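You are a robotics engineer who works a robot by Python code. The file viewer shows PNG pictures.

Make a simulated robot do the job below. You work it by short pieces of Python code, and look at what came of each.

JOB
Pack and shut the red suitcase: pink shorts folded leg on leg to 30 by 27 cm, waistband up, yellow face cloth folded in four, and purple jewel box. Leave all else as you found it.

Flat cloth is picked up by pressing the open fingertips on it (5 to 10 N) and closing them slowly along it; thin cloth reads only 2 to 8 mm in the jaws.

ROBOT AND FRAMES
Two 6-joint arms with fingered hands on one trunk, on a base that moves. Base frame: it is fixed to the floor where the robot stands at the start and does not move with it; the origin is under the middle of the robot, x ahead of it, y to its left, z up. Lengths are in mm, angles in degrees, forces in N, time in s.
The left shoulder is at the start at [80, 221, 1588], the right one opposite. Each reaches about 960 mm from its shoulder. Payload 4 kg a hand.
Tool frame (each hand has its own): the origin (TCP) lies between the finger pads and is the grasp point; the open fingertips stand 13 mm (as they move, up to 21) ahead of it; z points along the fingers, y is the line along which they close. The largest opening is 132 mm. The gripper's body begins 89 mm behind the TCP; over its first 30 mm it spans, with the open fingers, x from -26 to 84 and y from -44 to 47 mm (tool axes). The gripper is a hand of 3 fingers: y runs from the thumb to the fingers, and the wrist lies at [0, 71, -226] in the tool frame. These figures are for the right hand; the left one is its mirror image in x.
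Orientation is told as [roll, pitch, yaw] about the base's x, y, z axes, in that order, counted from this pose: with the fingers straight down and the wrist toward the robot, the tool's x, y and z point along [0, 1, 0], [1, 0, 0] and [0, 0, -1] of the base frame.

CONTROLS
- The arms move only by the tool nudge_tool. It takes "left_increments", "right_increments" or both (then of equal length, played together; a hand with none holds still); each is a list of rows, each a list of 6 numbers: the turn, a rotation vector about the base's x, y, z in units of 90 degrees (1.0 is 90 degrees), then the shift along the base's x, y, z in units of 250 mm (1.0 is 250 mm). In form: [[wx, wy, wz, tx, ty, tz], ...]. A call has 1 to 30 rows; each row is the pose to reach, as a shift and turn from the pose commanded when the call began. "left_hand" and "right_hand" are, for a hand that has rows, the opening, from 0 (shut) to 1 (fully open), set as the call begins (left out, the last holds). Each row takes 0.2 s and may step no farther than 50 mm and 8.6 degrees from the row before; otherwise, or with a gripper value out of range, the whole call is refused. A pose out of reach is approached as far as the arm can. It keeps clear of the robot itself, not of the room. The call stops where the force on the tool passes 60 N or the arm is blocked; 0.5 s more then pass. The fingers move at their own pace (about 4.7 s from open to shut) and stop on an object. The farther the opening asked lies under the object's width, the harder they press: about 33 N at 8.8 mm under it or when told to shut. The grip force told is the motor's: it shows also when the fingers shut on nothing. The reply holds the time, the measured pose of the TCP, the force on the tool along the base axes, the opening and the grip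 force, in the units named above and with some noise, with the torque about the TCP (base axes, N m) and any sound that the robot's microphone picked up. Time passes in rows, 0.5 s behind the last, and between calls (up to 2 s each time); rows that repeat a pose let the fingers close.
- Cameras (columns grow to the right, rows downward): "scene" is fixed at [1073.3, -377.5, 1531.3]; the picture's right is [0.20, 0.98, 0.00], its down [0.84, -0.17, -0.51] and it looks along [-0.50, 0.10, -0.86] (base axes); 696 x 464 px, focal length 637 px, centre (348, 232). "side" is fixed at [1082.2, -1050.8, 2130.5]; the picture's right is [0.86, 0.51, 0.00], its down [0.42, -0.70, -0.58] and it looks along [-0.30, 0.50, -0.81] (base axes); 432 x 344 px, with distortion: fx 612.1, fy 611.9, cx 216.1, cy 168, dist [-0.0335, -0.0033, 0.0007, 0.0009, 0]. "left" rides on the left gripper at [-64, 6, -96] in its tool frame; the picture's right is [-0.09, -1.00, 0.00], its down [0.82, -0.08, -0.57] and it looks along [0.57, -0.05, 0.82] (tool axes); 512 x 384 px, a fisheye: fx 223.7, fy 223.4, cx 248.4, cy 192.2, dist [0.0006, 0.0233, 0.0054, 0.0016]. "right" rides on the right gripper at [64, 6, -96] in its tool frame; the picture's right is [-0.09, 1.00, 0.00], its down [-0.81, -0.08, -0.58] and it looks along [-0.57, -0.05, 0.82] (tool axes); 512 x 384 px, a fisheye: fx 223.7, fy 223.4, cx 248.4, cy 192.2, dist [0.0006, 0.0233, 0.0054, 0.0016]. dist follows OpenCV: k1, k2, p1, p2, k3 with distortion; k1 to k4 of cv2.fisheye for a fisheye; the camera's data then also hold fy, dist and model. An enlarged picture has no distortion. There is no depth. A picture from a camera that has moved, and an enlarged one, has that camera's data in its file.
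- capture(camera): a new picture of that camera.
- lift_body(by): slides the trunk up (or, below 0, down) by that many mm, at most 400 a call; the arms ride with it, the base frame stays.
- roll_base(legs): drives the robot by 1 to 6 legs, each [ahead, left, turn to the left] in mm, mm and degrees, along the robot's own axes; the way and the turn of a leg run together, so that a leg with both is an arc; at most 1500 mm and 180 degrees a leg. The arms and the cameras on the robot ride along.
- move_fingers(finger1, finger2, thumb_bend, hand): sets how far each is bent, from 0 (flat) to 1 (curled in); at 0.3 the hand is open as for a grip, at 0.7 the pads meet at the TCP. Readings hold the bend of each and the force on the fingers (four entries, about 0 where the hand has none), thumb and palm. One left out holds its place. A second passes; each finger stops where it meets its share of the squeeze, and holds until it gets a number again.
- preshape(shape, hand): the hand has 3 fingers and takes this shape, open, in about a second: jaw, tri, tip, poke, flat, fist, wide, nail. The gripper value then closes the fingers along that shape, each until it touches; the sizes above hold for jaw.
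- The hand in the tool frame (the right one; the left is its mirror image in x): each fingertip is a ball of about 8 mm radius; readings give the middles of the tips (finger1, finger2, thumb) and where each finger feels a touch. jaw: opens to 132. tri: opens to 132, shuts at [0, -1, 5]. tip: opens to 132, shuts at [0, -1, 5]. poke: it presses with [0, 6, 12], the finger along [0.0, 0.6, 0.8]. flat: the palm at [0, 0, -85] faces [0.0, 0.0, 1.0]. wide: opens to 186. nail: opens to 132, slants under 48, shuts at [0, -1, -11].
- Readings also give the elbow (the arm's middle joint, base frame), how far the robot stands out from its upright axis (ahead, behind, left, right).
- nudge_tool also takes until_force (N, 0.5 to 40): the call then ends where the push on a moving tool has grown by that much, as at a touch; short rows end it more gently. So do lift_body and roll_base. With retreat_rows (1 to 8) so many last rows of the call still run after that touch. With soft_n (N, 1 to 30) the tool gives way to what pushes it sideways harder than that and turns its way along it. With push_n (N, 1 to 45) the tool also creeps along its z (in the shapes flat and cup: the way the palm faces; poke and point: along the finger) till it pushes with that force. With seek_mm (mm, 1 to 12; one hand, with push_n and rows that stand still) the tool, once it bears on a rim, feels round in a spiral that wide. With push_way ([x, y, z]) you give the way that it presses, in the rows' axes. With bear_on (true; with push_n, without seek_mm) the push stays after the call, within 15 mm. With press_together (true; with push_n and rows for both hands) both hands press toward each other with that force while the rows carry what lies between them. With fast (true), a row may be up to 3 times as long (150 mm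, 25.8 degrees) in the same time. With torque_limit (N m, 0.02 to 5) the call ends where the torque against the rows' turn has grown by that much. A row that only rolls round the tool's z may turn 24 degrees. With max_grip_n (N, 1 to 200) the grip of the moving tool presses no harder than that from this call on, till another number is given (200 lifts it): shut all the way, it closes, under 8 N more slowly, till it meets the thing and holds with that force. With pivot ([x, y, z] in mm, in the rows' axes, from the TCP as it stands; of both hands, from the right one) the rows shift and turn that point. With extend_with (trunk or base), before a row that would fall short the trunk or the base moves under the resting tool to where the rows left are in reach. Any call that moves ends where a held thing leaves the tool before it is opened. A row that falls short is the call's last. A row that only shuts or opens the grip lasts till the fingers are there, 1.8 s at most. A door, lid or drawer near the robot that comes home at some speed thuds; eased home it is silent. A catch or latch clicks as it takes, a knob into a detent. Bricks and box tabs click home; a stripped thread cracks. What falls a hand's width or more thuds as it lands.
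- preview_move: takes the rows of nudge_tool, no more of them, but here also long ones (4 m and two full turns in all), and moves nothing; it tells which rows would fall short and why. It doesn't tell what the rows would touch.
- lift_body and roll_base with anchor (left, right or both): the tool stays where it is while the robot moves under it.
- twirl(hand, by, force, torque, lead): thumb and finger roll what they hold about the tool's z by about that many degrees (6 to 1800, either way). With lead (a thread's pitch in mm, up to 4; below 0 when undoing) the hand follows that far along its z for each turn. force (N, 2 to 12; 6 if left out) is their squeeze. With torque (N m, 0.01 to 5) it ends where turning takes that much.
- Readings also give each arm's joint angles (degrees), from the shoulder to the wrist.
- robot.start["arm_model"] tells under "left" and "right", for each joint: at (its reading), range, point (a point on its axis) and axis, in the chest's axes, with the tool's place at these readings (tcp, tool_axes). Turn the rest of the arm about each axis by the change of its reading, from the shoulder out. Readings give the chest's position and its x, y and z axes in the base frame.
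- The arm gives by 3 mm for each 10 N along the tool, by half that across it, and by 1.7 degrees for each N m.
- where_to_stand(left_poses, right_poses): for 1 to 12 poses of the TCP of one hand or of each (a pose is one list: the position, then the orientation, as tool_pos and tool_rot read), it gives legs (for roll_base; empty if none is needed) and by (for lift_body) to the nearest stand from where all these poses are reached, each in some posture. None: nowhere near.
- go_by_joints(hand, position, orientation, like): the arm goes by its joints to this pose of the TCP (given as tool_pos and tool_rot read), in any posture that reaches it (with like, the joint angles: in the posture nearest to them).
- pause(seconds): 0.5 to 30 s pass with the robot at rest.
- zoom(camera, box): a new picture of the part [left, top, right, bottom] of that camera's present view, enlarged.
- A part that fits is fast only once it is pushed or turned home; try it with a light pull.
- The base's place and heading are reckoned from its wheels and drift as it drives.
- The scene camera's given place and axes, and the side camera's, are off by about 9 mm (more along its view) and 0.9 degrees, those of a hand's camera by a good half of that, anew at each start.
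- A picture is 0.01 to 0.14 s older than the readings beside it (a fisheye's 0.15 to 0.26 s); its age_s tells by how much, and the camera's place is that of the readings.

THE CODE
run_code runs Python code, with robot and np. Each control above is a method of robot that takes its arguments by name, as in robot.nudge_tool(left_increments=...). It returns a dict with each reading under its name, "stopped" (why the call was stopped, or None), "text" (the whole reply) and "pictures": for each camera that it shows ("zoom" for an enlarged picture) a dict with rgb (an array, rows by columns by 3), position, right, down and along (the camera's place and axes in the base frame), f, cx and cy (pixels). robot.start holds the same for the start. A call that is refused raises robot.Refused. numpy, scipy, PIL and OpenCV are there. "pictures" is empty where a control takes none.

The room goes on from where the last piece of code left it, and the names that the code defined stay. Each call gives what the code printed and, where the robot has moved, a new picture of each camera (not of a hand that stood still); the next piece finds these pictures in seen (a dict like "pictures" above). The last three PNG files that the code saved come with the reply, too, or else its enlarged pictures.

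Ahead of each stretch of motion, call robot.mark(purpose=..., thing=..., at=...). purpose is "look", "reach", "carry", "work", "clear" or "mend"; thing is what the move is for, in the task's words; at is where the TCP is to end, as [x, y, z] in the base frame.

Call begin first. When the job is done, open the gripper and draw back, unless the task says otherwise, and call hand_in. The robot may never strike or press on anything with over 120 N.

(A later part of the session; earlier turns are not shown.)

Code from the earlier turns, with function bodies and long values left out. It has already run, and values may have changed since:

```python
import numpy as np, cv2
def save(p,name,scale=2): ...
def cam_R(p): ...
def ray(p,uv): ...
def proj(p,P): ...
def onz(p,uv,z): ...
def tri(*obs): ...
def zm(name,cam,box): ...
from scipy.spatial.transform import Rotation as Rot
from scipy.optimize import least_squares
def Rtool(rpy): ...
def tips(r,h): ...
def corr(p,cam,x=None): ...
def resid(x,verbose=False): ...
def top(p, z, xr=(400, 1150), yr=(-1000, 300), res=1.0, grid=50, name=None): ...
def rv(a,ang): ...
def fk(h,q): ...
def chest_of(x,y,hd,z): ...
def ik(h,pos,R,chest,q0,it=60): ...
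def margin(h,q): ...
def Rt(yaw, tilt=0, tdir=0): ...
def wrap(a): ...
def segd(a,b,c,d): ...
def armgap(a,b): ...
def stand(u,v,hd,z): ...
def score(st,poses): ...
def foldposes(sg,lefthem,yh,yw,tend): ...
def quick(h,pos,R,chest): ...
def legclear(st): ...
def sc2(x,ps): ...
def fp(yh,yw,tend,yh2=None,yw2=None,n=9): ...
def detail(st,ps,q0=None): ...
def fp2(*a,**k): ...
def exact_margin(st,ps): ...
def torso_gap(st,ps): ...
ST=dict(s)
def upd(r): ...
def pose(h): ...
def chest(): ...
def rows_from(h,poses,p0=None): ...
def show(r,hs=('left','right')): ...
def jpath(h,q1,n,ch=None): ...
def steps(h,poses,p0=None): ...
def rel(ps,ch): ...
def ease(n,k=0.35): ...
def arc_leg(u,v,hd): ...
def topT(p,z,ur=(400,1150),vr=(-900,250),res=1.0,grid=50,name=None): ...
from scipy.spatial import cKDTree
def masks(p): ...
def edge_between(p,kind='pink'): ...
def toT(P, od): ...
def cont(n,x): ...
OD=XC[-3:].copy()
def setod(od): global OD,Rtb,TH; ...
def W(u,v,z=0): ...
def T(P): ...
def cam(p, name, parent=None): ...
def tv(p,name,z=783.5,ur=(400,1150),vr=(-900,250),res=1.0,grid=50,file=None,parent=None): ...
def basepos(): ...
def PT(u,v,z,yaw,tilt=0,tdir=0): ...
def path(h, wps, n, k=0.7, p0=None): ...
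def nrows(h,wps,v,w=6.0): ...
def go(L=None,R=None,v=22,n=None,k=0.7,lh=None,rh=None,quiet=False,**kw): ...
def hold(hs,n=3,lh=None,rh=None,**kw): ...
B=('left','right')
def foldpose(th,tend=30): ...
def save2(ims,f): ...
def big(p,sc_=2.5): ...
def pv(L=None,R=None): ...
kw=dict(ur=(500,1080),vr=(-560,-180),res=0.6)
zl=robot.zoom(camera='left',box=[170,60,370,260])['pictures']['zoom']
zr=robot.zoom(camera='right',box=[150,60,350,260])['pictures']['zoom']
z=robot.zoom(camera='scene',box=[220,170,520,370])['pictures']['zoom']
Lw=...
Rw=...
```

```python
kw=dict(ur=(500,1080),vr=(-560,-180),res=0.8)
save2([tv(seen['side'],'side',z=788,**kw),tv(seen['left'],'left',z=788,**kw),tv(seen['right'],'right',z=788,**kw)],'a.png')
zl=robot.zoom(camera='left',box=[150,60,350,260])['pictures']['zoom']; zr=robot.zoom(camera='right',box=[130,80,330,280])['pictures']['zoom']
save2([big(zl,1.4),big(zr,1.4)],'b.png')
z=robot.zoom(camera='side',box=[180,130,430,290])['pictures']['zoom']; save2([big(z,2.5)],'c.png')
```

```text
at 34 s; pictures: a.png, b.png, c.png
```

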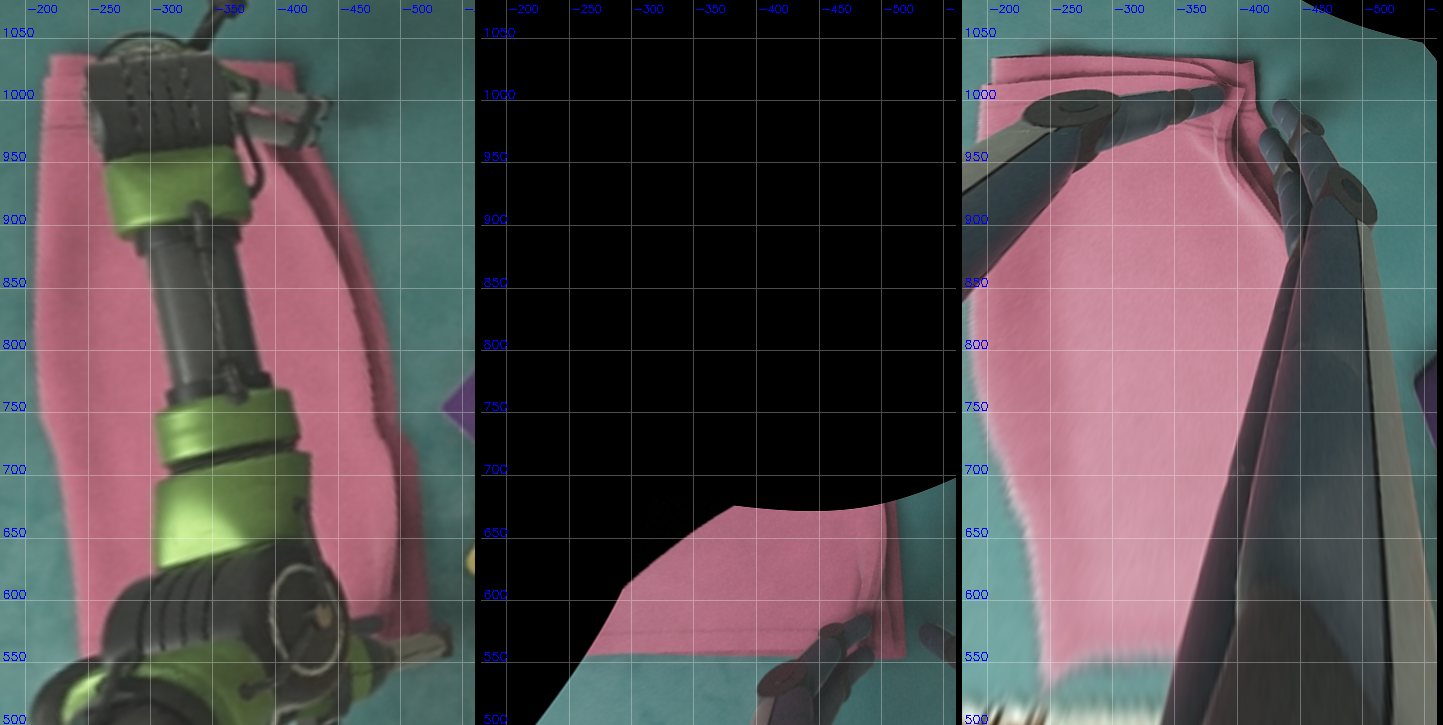

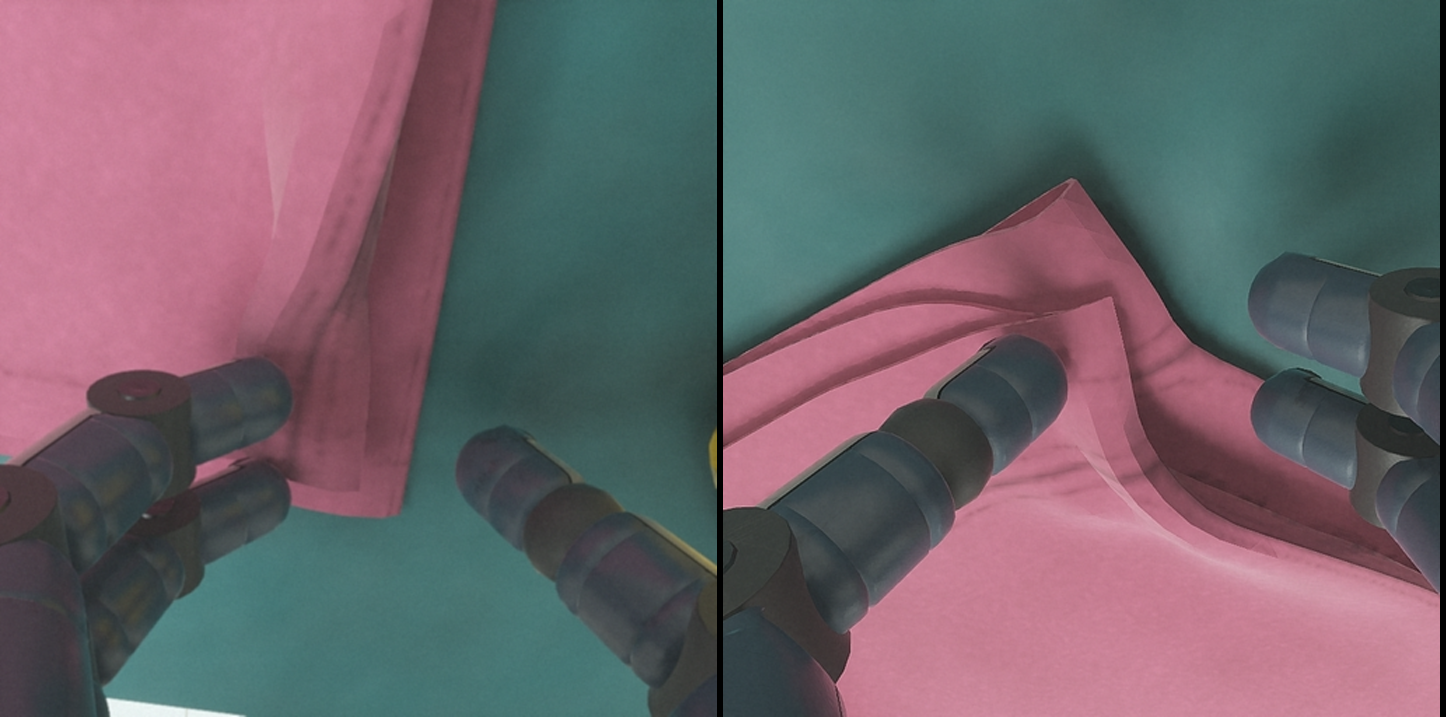

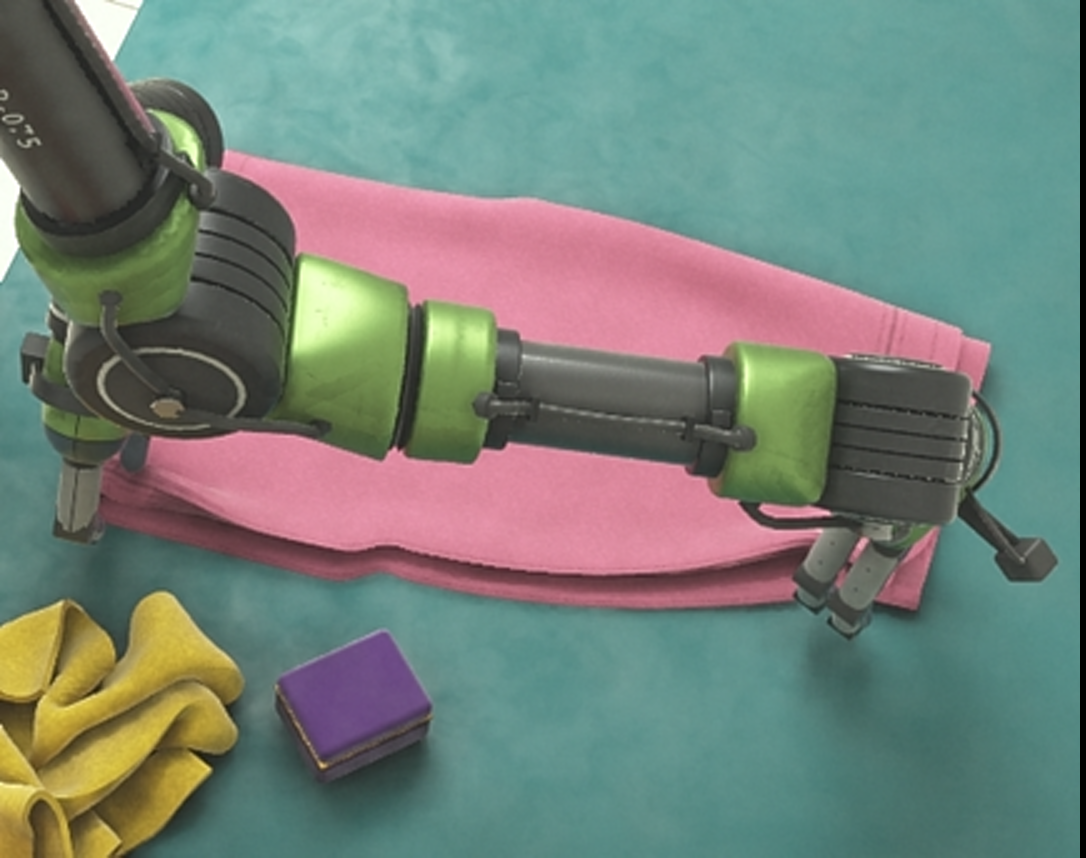

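```python
SB=(180,-347,0,1450); chB=stand(*SB)
qL,e1,_=ik('left',*PT(790,-232,900,-175),chB,[-14,20,0,70,-10,-55,-160]); qR,e2,_=ik('right',*PT(800,-462,900,175),chB,[-14,20,0,70,-10,-55,-160])
print(qL.round(),qR.round(),e1,e2)
detail(SB,[(PT(790,-232,z,-175),PT(800,-462,z,175)) for z in(797,)]+[(PT(u,-232,z,-175),PT(u,-462,z,175)) for u,z in((680,1160),(790,1050),(560,815))],{'left':qL,'right':qR})
def jseq(h,qs,n,ch=None):
    from scipy.interpolate import PchipInterpolator
    c,Rc=chest() if ch is None else ch; q0=np.array(ST[h+'_joint angles'],float); Q=np.array([q0]+[np.array(q,float) for _,q in qs]); s_=[0]+[t for t,_ in qs]
    x0,R0_,_,_=fk(h,q0); p,R=pose(h); dp=p-(Rc@x0+c); dR=Rot.from_matrix(R@(Rc@R0_).T).as_rotvec(); out=[];A=[]
    for t in ease(n,0.2):
        x,Rx,P,_=fk(h,PchipInterpolator(s_,Q)(min(t,1))); k=1-t
        out.append((Rc@x+c+dp*k,Rot.from_rotvec(dR*k).as_matrix()@Rc@Rx)); A.append([Rc@a+c for a in(P[1],P[2],P[4],x+Rx@[0,0,-110],x)])
    return out,A
chN=stand(*basepos())
qa,_,_=ik('left',*PT(574,-530,810,95),chN,ST['left_joint angles']); qb,_,_=ik('left',*PT(550,-490,880,85),chN,qa)
qc,_,_=ik('right',*PT(1000,-432,812,-114),chN,ST['right_joint angles']); qd,_,_=ik('right',*PT(1000,-440,880,-105),chN,qc)
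print(qa.round(),qb.round(),qc.round(),qd.round())
pl,Al=jseq('left',[(.05,qa),(.14,qb),(1,qL)],42); pr,Ar=jseq('right',[(.05,qc),(.14,qd),(1,qR)],42)
print(steps('left',pl),steps('right',pr))
for i in range(0,42,3): print(T(pl[i][0]).round(),T(pr[i][0]).round(),round(armgap(Al[i],Ar[i])),np.degrees(np.arccos([-pl[i][1][2,2],-pr[i][1][2,2]])).round())
```

```text
[ -14.   15.    0.   86.  -13.  -63. -159.] [ -13.   16.    0.   84.  -13.  -62. -160.] 0.13241402054369875 0.09887672073757935
 l e0 re  80 elz1101 q[ -14   16   67  -17  -46 -154] r e0 re  73 elz1106 q[ -13   18   64  -16  -45 -154] gap 218
 l e0 re 343 elz1111 q[ -18   20  129  -15 -111 -168] r e0 re 344 elz1111 q[ -17   20  129  -15 -111 -168] gap 218
 l e0 re 212 elz1115 q[ -14   21  102  -12  -86 -165] r e0 re 213 elz1116 q[ -13   21  103  -12  -86 -165] gap 218
 l e0 re 236 elz1082 q[ -26  -18  108  -23  -56 -142] r e0 re 236 elz1083 q[ -25  -19  108  -23  -56 -142] gap 218
[-71.   6.   0.  82.  38. -74. 108.] [-66.   3.   0.  98.  40. -93. 104.] [ 40.  14.   0.  73.  35. -65. 117.] [ 41.  14.   0.  83.  36. -80. 115.]
(np.float64(38.2), np.float64(11.1)) (np.float64(34.5), np.float64(14.7))
code38:20: RuntimeWarning: invalid value encountered in arccos
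  for i in range(0,42,3): print(T(pl[i][0]).round(),T(pr[i][0]).round(),round(armgap(Al[i],Ar[i])),np.degrees(np.arccos([-pl[i][1][2,2],-pr[i][1][2,2]])).round())
[ 578. -520.  808.] [1000. -419.  807.] 146 [nan nan]
[ 569. -520.  828.] [1001. -432.  828.] 144 [1. 1.]
[ 554. -484.  879.] [1002. -436.  877.] 157 [nan nan]
[ 575. -456.  879.] [1011. -436.  880.] 172 [4. 4.]
[ 600. -423.  880.] [1026. -431.  883.] 190 [11. 10.]
[ 630. -385.  884.] [1046. -419.  890.] 210 [19. 19.]
[ 661. -345.  893.] [1067. -394.  903.] 234 [30. 31.]
[ 692. -305.  907.] [1083. -350.  923.] 255 [42. 44.]
[ 717. -268.  926.] [1081. -284.  948.] 271 [53. 57.]
[ 730. -237.  942.] [1047. -205.  968.] 258 [62. 66.]
[ 728. -208.  946.] [ 978. -132.  974.] 224 [63. 68.]
[ 708. -171.  935.] [890. -88. 958.] 195 [56. 60.]
[ 670. -115.  912.] [813. -81. 927.] 148 [40. 42.]
[620. -33. 897.] [775. -96. 902.] 167 [17. 18.]
at 34 s; pictures: none, as the robot has not moved
```

```python
SB=(160,-347,0,1450); chB=stand(*SB)
qL,e1,_=ik('left',*PT(790,-235,890,156),chB,[-14,20,0,70,10,-55,160]); qR,e2,_=ik('right',*PT(800,-458,890,-156),chB,[-14,20,0,70,10,-55,160])
print(qL.round(),qR.round(),e1,e2)
detail(SB,[(PT(u,-235,z,y),PT(u,-458,z,-y)) for u,z,y in((795,800,158),(690,1160,145),(790,1050,152),(560,815,145))],{'left':qL,'right':qR})
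pl,Al=jseq('left',[(.1,qa),(.3,qb),(1,qL)],20); pr,Ar=jseq('right',[(.1,qc),(.3,qd),(1,qR)],20)
print(steps('left',pl),steps('right',pr))
for i in range(0,20,2): print(T(pl[i][0]).round(),T(pr[i][0]).round(),round(armgap(Al[i],Ar[i])))
print(pv(pl,pr))
```

```text
[ -9.  18.   0.  80.  11. -59. 163.] [ -9.  20.   0.  77.  11. -59. 163.] 0.063830934185594 0.0547170279982483
 l e0 re  64 elz1113 q[-10  21  61  12 -43 162] r e0 re  64 elz1113 q[ -9  21  61  12 -43 162] gap 223
 l e0 re 313 elz1121 q[ -10   23  123   17 -109  166] r e0 re 313 elz1121 q[ -10   23  123   17 -109  166] gap 223
 l e0 re 193 elz1124 q[ -9  24  98  12 -84 164] r e0 re 193 elz1124 q[ -9  24  98  12 -84 164] gap 223
 l e0 re 227 elz1079 q[-15 -16 106  16 -53 154] r e0 re 227 elz1080 q[-14 -16 106  17 -53 154] gap 223
(np.float64(60.1), np.float64(12.9)) (np.float64(51.2), np.float64(3.2))
[ 578. -520.  808.] [1000. -420.  807.] 146
[ 574. -526.  814.] [1000. -430.  814.] 144
[ 556. -506.  860.] [1000. -435.  858.] 147
[ 555. -478.  879.] [1001. -435.  878.] 160
[ 569. -439.  880.] [ 998. -419.  881.] 177
[ 585. -384.  881.] [ 986. -384.  884.] 203
[ 601. -313.  881.] [ 964. -332.  886.] 237
[ 612. -226.  882.] [ 930. -267.  888.] 268
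[ 617. -126.  883.] [ 881. -193.  888.] 260
[609. -13. 886.] [ 817. -119.  889.] 228
every row is in reach
at 34 s; pictures: scene, side
```

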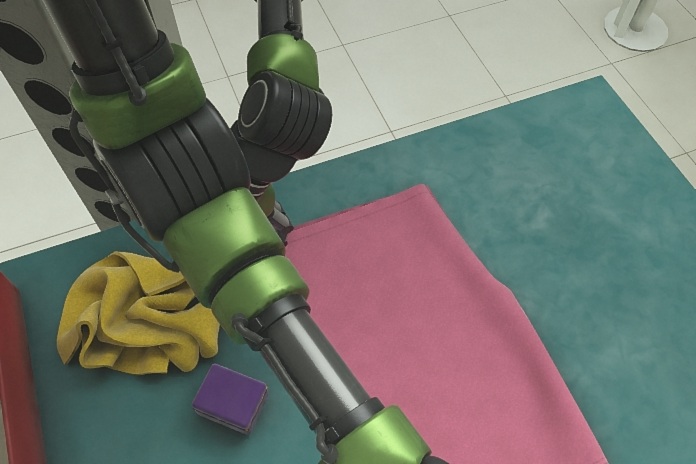

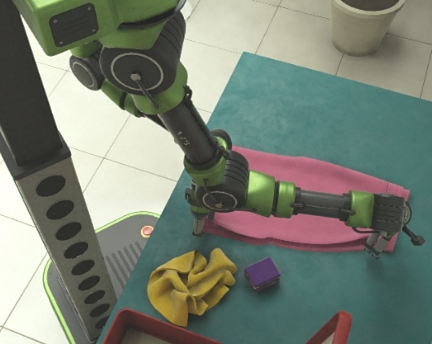

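```python
PL,PR=PT(790,-235,885,150),PT(800,-458,885,-128)
q={h:ST[h+'_joint angles'] for h in B}; bp=basepos()
for k in np.linspace(0,1,5): q=detail(bp+(np.array(SB)-bp)*k,[(PL,PR)],q)
Lw=[PT(578,-528,807,95),PT(578,-520,850,98),PT(650,-380,885,120),PL]; Rw=[PT(1000,-432,809,-114),PT(998,-440,850,-115),PT(930,-452,885,-120),PR]
pl,pr=path('left',Lw,20),path('right',Rw,20); detail(bp,list(zip(pl,pr))[::3],{h:ST[h+'_joint angles'] for h in B}); print(pv(pl,pr))
```

```text
l e0 re  55 elz1153 q[-39  32  57  30 -61 130] r e0 re 296 elz1085 q[ 33 -20 120  22 -67 144] gap 223
 l e0 re  75 elz1135 q[-33  27  65  26 -61 138] r e0 re 261 elz1076 q[ 23 -11 113  24 -70 142] gap 223
 l e0 re  92 elz1122 q[-26  23  71  22 -60 145] r e0 re 216 elz1075 q[ 13  -1 103  25 -71 139] gap 223
 l e0 re 106 elz1113 q[-18  21  75  18 -60 151] r e0 re 160 elz1088 q[  3  10  90  27 -71 135] gap 223
 l e0 re 117 elz1107 q[ -9  18  79  16 -60 155] r e0 re  97 elz1119 q[ -6  23  72  30 -68 129] gap 223
 l e0 re 126 elz1083 q[-70   7  81  38 -74 107] r e0 re  94 elz1097 q[ 38  14  71  35 -63 118] gap 149
 l e0 re 156 elz1081 q[-70   6  89  37 -78 113] r e0 re 105 elz1095 q[ 40  13  75  34 -66 118] gap 131
 l e0 re 176 elz1081 q[-64   5  94  35 -79 118] r e0 re 142 elz1090 q[ 41  11  85  32 -72 124] gap 144
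 l e0 re 164 elz1087 q[-52   9  91  35 -80 119] r e0 re 202 elz1077 q[ 40   2 100  30 -75 131] gap 199
 l e0 re 132 elz1099 q[-46  15  83  33 -75 123] r e0 re 241 elz1074 q[ 38  -7 109  27 -73 136] gap 232
 l e0 re  93 elz1122 q[-42  23  71  31 -69 126] r e0 re 273 elz1078 q[ 36 -14 115  25 -70 140] gap 208
 l e0 re  61 elz1147 q[-40  30  60  30 -62 129] r e0 re 293 elz1084 q[ 33 -19 119  23 -68 144] gap 219
every row is in reach
at 34 s; pictures: scene, side
```

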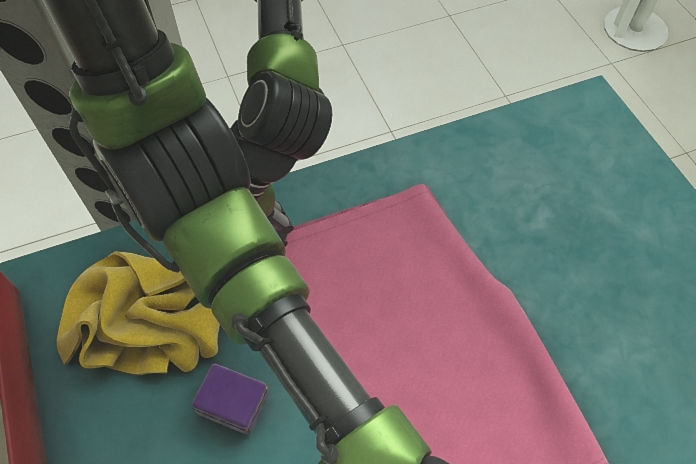

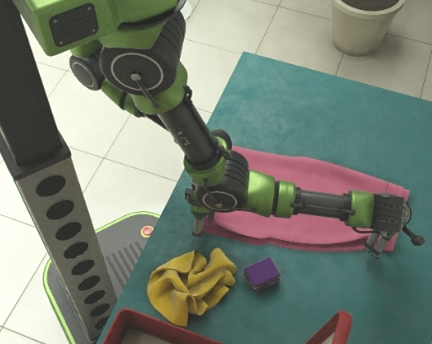

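```python
robot.mark(purpose='reach',thing='pink shorts',at=W(790,-235,800).tolist())
r=go(L=Lw,R=Rw,n=20,lh=0.5,rh=0.5)
if r['stopped'] is None:
    leg=arc_leg(*SB[:3]); print(leg)
    r=upd(robot.roll_base(legs=[leg],anchor='both')); show(r); print(basepos())
```

```text
t 38.7 stopped: None | base [382.5, -463.8, 61.0] chest z 1450.5
  left T [ 789.6 -235.   884.5] rot [-0.2, 0.0, 159.1] F [-0.8, -0.4, 0.3] open 65.9 grip 0.1 ff [0.0, 0.0, 0.1, 0.0, 0.1, 0.1] tips [[-12.6, 41.5, 5.0], [11.3, 39.7, 4.7], [-0.3, -41.9, 4.2]] q [-39.8, 30.9, 0.0, 59.2, 29.2, -61.4, 130.3]
  right T [ 800.4 -458.   885.4] rot [-0.1, -0.1, -118.5] F [0.6, -0.2, 0.2] open 65.6 grip 0.0 ff [0.1, 0.0, 0.0, 0.1, 0.0, 0.1] tips [[11.7, 40.9, 4.0], [-11.7, 40.6, 5.5], [0.5, -42.6, 3.9]] q [33.8, -20.1, 0.0, 120.9, 23.1, -67.8, 143.3]
[-50.11050808452235, 223.3173817491417, -51.81163690069624]
t 46.5 stopped: None | base [215.1, -310.5, 9.8] chest z 1450.5
  left T [ 786.5 -227.1  884.2] rot [0.1, 0.0, 159.6] F [-0.6, 0.2, 0.4] open 65.9 grip 0.0 ff [0.0, 0.0, 0.0, 0.1, 0.0, 0.1] tips [[-12.6, 41.5, 5.0], [11.3, 39.7, 4.7], [-0.3, -41.9, 4.2]] q [-8.7, 17.7, 0.0, 79.8, 15.8, -60.3, 155.2]
  right T [ 799.6 -450.2  885.1] rot [0.1, -0.1, -118.2] F [-0.1, -0.4, -0.3] open 65.6 grip 0.2 ff [0.0, 0.0, 0.0, 0.0, 0.1, 0.0] tips [[11.7, 40.9, 4.0], [-11.7, 40.6, 5.5], [0.5, -42.6, 3.9]] q [-5.8, 21.9, 0.0, 73.8, 29.7, -68.3, 129.5]
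[ 1.57057283e+02 -3.41884212e+02  6.11636901e-01  1.45050000e+03]
at 47 s; pictures: scene, right, left, side
```

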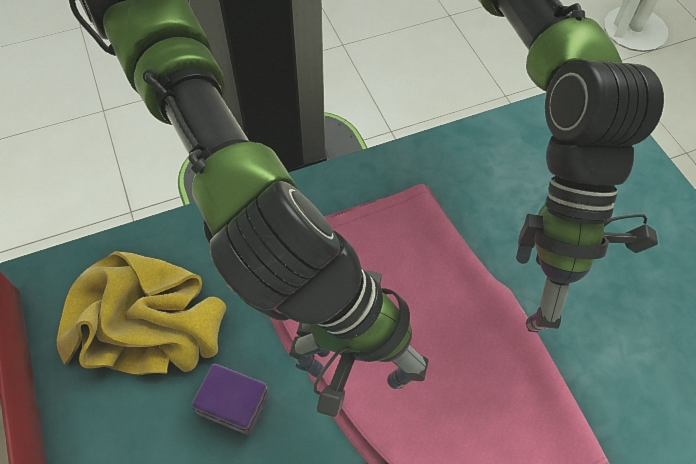

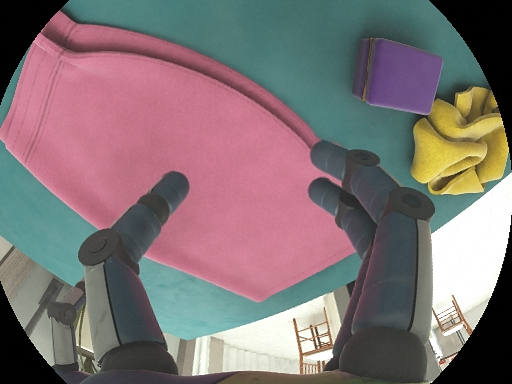

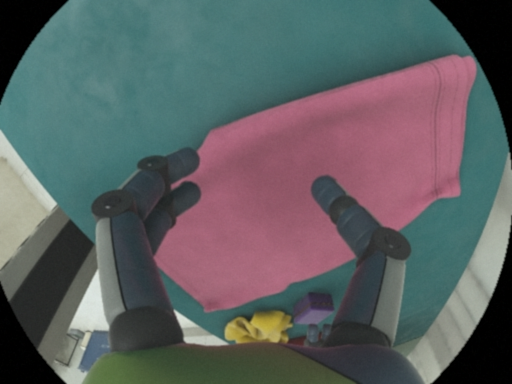

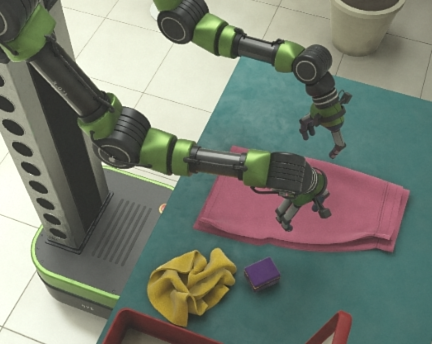

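```python
S3=dict(seen)
def reg(pics,z=786,kind='pink',hands=('left','right'),maxd=450):
    ref=np.vstack([onz(cam(pics[c],c),edge_between(pics[c],kind),z)[:,:2] for c in('side','scene')]); tree=cKDTree(ref)
    Eh={h:edge_between(pics[h],kind) for h in hands}; od0=OD.copy()
    def f(od):
        setod(od); out=[]
        for h in hands:
            q=cam(pics[h],h); P=onz(q,Eh[h],z); D=np.linalg.norm(P-q['position'],axis=1); out.append(np.minimum(tree.query(P[:,:2])[0],25)*(D<maxd)*200/D)
        return np.concatenate(out)
    o_=least_squares(f,od0,loss='cauchy',f_scale=2,x_scale=[1,1,.1],diff_step=None); setod(o_.x); e=f(o_.x); print('od',od0.round(2),'->',OD.round(2),'median',np.median(e[e>0]).round(1))
reg(S3); print(basepos().round(1))
kw=dict(ur=(500,1080),vr=(-560,-180),res=0.8)
save2([tv(S3[c],c,z=787,**kw) for c in('side','left','right')],'a.png')
zs=robot.zoom(camera='scene',box=[270,260,600,464])['pictures']['zoom']; im=np.asarray(zs['rgb']).astype(np.uint8).copy()
for h in B:
    for u,v in proj(cam(zs,'scene'),T(tips(ST,h))): cv2.circle(im,(int(u),int(v)),3,(255,255,0),1)
save2([big({'rgb':im},1.5)],'b.png')
zr=robot.zoom(camera='right',box=[20,0,340,200])['pictures']['zoom']; save2([big(zr,2)],'c.png')
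```

```text
od [-5.7  -1.02  0.81] -> [-5.91 -5.16  0.74] median 1.7
[ 1.5640e+02 -3.4620e+02  5.0000e-01  1.4505e+03]
at 47 s; pictures: a.png, b.png, c.png
```

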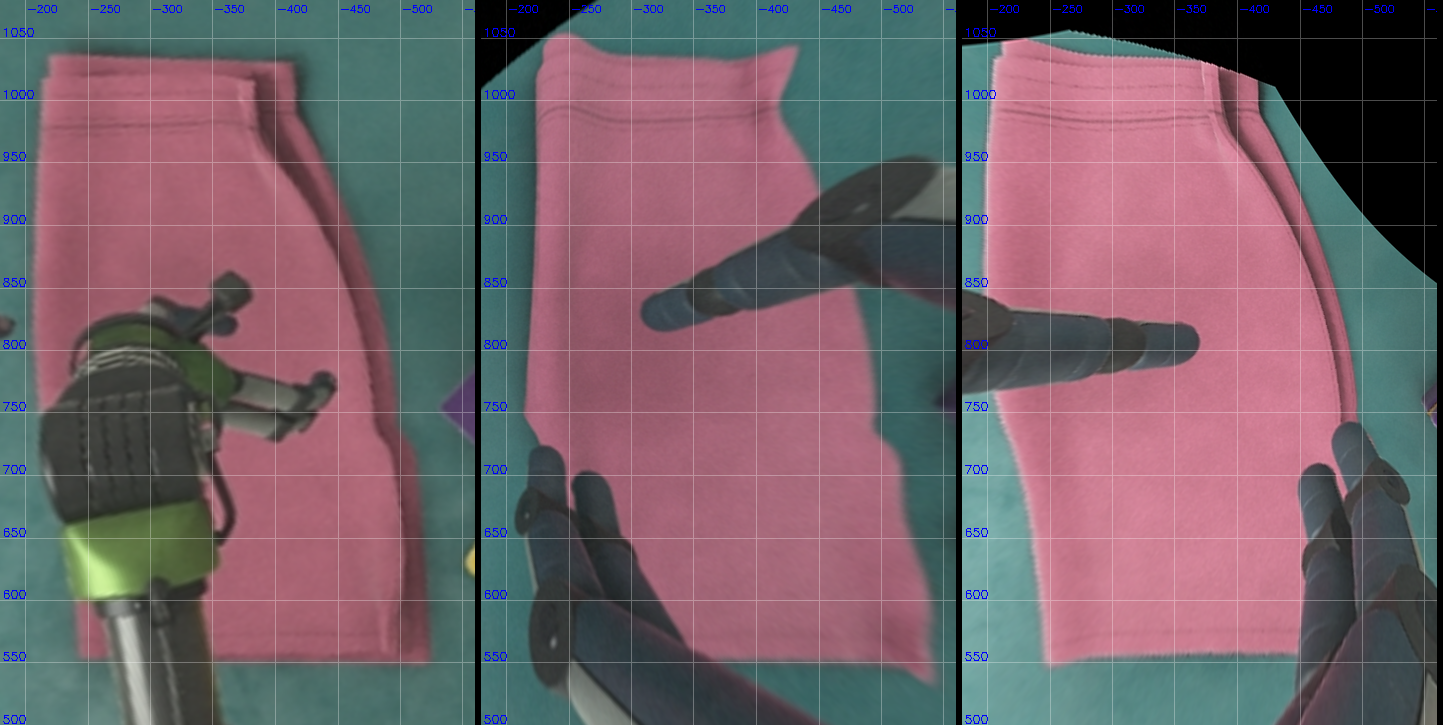

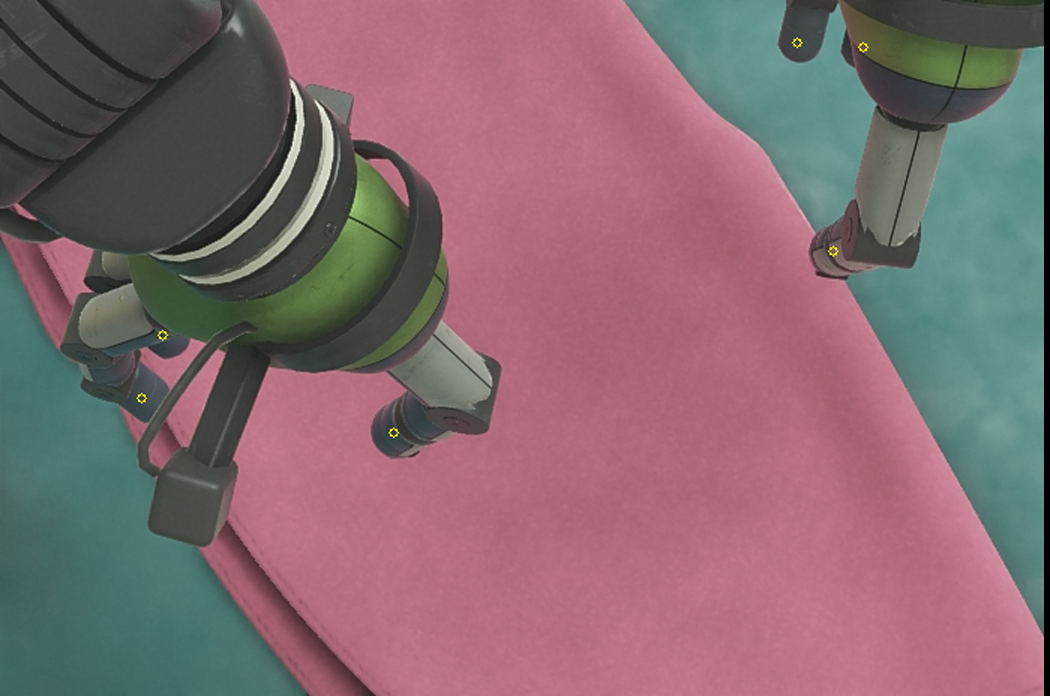

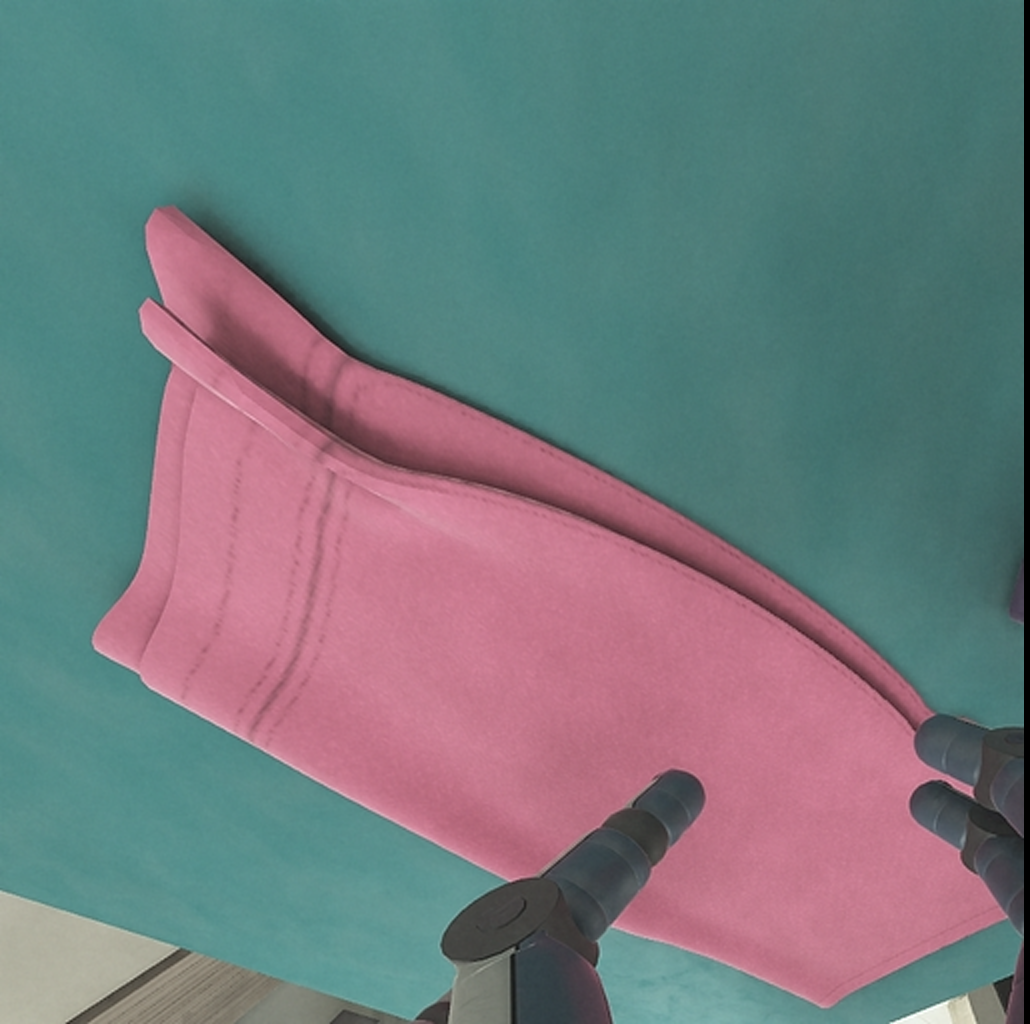

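```python
from matplotlib.path import Path as MP
outl=np.array([(551,-242),(549,-522),(725,-508),(745,-493),(800,-487),(850,-475),(900,-457),(950,-437),(990,-415),(1030,-413),(1035,-220),(900,-215),(800,-213),(750,-215),(720,-226)],float)
g=np.array([(u,v) for u in np.arange(545,1040,2.) for v in np.arange(-525,-210,2.)]); g=g[MP(outl).contains_points(g)]
for u0 in(792,800,806,812):
  for dl in(0,2,3,4):
    n=np.array([np.cos(np.radians(dl)),np.sin(np.radians(dl))]); d=(g-[u0,-350])@n; P=np.where((d>0)[:,None],g-2*d[:,None]*n,g); P=P[np.abs(d)>4]
    (c,(a,b),an)=cv2.minAreaRect(P.astype(np.float32)); Vt=np.linalg.svd(P-P.mean(0),full_matrices=False)[2]
    print(u0,dl,'minrect',np.round(sorted([a+2,b+2])),round(an),'axis',np.ptp(P,axis=0).round()+2,'pca',np.ptp(P@Vt.T,axis=0).round()+2)
```

```text
Traceback (most recent call last):
  File "code43", line 2, in <module>
    from matplotlib.path import Path as MP
ModuleNotFoundError: No module named 'matplotlib'
at 47 s; pictures: none, as the robot has not moved
```

```python
outl=np.array([(551,-242),(549,-522),(725,-508),(745,-493),(800,-487),(850,-475),(900,-457),(950,-437),(990,-415),(1030,-413),(1035,-220),(900,-215),(800,-213),(750,-215),(720,-226)],np.float32)
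g=np.array([(u,v) for u in np.arange(545,1040,2.) for v in np.arange(-525,-210,2.) if cv2.pointPolygonTest(outl,(u,v),False)>=0])
for u0 in(792,800,806,812):
  for dl in(0,2,3,4):
    n=np.array([np.cos(np.radians(dl)),np.sin(np.radians(dl))]); d=(g-[u0,-350])@n; P=np.where((d>0)[:,None],g-2*d[:,None]*n,g); P=P[np.abs(d)>4]
    (c,(a,b),an)=cv2.minAreaRect(P.astype(np.float32)); Vt=np.linalg.svd(P-P.mean(0),full_matrices=False)[2]
    print(u0,dl,'minrect',np.round(sorted([a+2,b+2])),round(an),'axis',np.ptp(P,axis=0).round()+2,'pca',np.ptp(P@Vt.T,axis=0).round()+2)
```

```text
792 0 minrect [238. 308.] 90 axis [238. 308.] pca [317. 248.]
792 2 minrect [245. 301.] 2 axis [252. 308.] pca [313. 257.]
792 3 minrect [248. 298.] 3 axis [258. 308.] pca [311. 261.]
792 4 minrect [250. 294.] 4 axis [264. 308.] pca [310. 265.]
800 0 minrect [246. 308.] 0 axis [246. 308.] pca [339. 277.]
800 2 minrect [253. 301.] 2 axis [251. 308.] pca [334. 278.]
800 3 minrect [256. 298.] 3 axis [254. 308.] pca [332. 279.]
800 4 minrect [258. 294.] 4 axis [256. 308.] pca [330. 279.]
806 0 minrect [252. 308.] 90 axis [252. 308.] pca [355. 299.]
806 2 minrect [259. 301.] 2 axis [257. 308.] pca [351. 301.]
806 3 minrect [262. 298.] 3 axis [260. 308.] pca [349. 301.]
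806 4 minrect [264. 294.] 4 axis [262. 308.] pca [347. 302.]
812 0 minrect [258. 308.] 0 axis [258. 308.] pca [371. 320.]
812 2 minrect [265. 301.] 2 axis [263. 308.] pca [369. 322.]
812 3 minrect [268. 298.] 3 axis [266. 308.] pca [367. 323.]
812 4 minrect [270. 294.] 4 axis [268. 308.] pca [365. 324.]
at 47 s; pictures: none, as the robot has not moved
```

```python
r=go(L=[PT(790,-246,806,159)],R=[PT(803,-452,850,-152),PT(803,-452,806,-159)],n=9)
r=hold(B,6,push_n=8)
```

```text
t 49.6 stopped: None | base [215.2, -310.5, 9.8] chest z 1450.5
  left T [ 790.  -247.1  806.5] rot [0.0, -0.1, 168.3] F [-0.3, -0.1, 0.7] open 65.9 grip 0.0 ff [0.0, 0.0, 0.1, 0.0, 0.0, 0.0] tips [[-12.6, 41.5, 5.0], [11.5, 41.2, 5.4], [-0.3, -41.9, 4.2]] q [-11.5, 19.8, 0.0, 63.6, 9.1, -44.2, 165.6]
  right T [ 803.3 -453.4  805.7] rot [0.1, 0.1, -149.7] F [0.2, -0.7, 0.9] open 65.6 grip 0.1 ff [0.1, 0.0, 0.0, 0.1, 0.0, 0.0] tips [[11.7, 40.9, 4.0], [-11.7, 40.6, 5.5], [0.5, -42.6, 3.9]] q [-9.7, 21.2, 0.0, 61.4, 9.9, -43.2, 164.4]
t 51.5 stopped: None | base [215.2, -310.5, 9.8] chest z 1450.6
  left T [ 790.7 -247.2  798.1] rot [-0.1, -0.2, 168.3] F [0.3, -0.2, 7.6] open 65.3 grip 0.1 ff [0.0, 0.0, 0.0, 0.0, 0.0, 0.0] tips [[-12.6, 41.5, 5.0], [11.5, 41.2, 5.4], [-0.1, -41.9, 3.5]] q [-11.5, 20.7, 0.0, 60.7, 9.4, -42.3, 165.2]
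  right T [ 803.9 -453.3  797.6] rot [0.1, 0.1, -149.7] F [0.2, 0.4, 7.7] open 65.8 grip 0.1 ff [0.0, 0.0, 0.1, 0.0, 0.0, 0.1] tips [[11.7, 40.9, 4.0], [-11.7, 40.6, 5.5], [0.5, -42.6, 3.9]] q [-9.7, 22.1, 0.0, 58.5, 10.3, -41.4, 163.9]
at 51 s; pictures: scene, right, left, side
```

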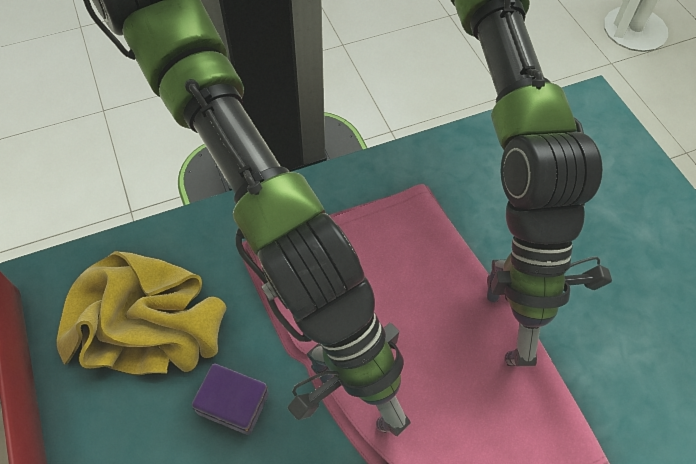

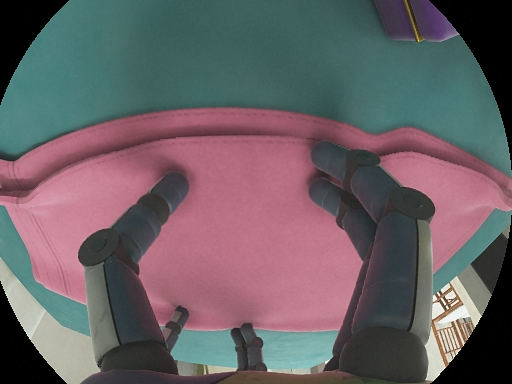

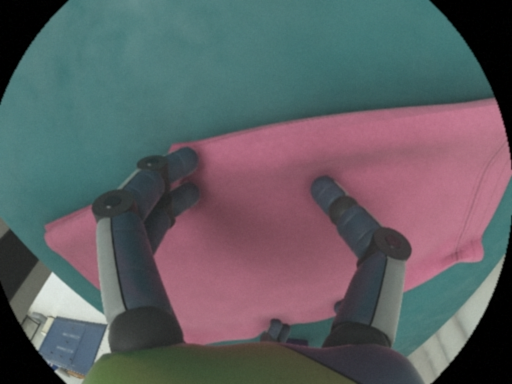

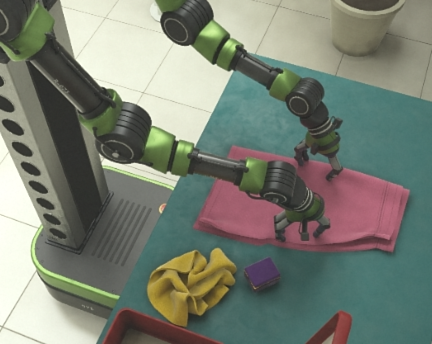

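```python
r=hold(B,5,lh=0,rh=0,push_n=8)
```

```text
t 56.3 stopped: None | base [215.2, -310.5, 9.8] chest z 1450.6
  left T [ 790.9 -248.3  798.2] rot [0.0, 0.2, 168.3] F [0.3, -1.5, 8.5] open 8.6 grip 33.1 ff [0.0, 0.1, 0.0, 0.0, 0.1, 0.0] tips [[-11.8, 8.2, 3.9], [11.8, 6.1, 4.0], [0.1, -12.7, 2.9]] q [-11.6, 20.6, 0.0, 60.8, 9.7, -42.0, 165.1]
  right T [ 804.1 -452.1  797.2] rot [0.1, 0.5, -149.6] F [0.1, 0.5, 8.3] open 7.0 grip 33.1 ff [0.1, 0.0, 0.0, 0.1, 0.1, 0.0] tips [[12.2, 2.7, 5.4], [-12.0, 6.4, 3.3], [0.1, -16.1, 2.7]] q [-9.8, 22.0, 0.0, 58.5, 10.4, -40.9, 163.8]
at 56 s; pictures: scene, right, left, side
```

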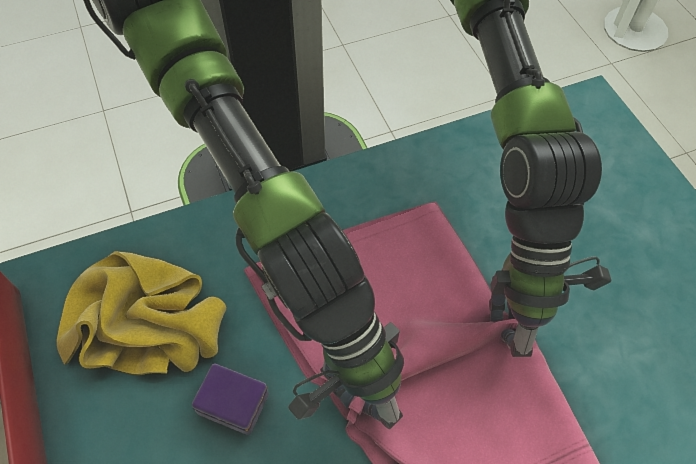

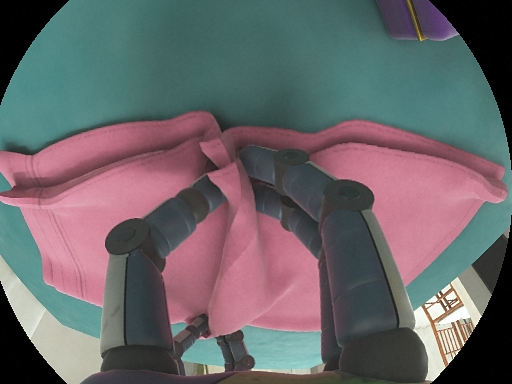

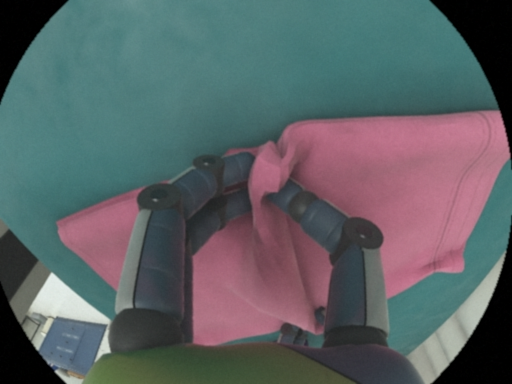

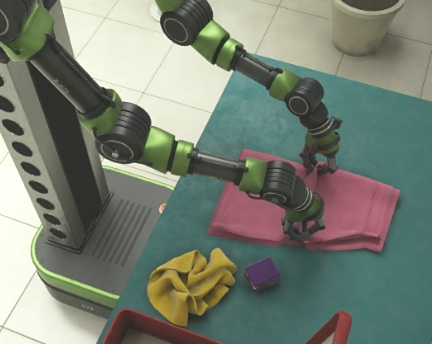

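```python
robot.mark(purpose='carry',thing='pink shorts',at=W(690,-246,1160).tolist())
r=go(L=[PT(786,-246,900,157)],R=[PT(799,-453,900,-157)],n=7)
zl=robot.zoom(camera='left',box=[170,70,370,270])['pictures']['zoom']; zr=robot.zoom(camera='right',box=[130,70,330,270])['pictures']['zoom']
save2([big(zl,1.4),big(zr,1.4)],'b.png')
z=robot.zoom(camera='side',box=[180,130,430,290])['pictures']['zoom']; save2([big(z,2.5)],'c.png')
```

```text
t 58.2 stopped: None | base [215.2, -310.5, 9.8] chest z 1450.4
  left T [ 784.5 -245.9  895.3] rot [-0.1, 0.1, 166.2] F [0.6, -3.7, -0.6] open 8.4 grip 32.9 ff [0.1, 0.0, 0.1, 0.0, 0.1, 0.0] tips [[-11.8, 7.2, 3.8], [12.5, 4.3, 3.7], [0.6, -13.1, 2.7]] q [-11.2, 17.4, 0.0, 82.0, 9.1, -60.1, 165.8]
  right T [ 797.2 -453.   894.1] rot [-0.1, -0.6, -148.2] F [-1.0, 3.2, -0.9] open 6.8 grip 32.3 ff [0.1, 0.1, 0.1, 0.1, 0.0, 0.1] tips [[12.2, 2.7, 5.4], [-11.9, 4.7, 4.4], [0.1, -16.1, 2.7]] q [-9.7, 19.1, 0.0, 79.6, 9.0, -60.0, 165.9]
at 58 s; pictures: scene, right, left, side, b.png, c.png
```

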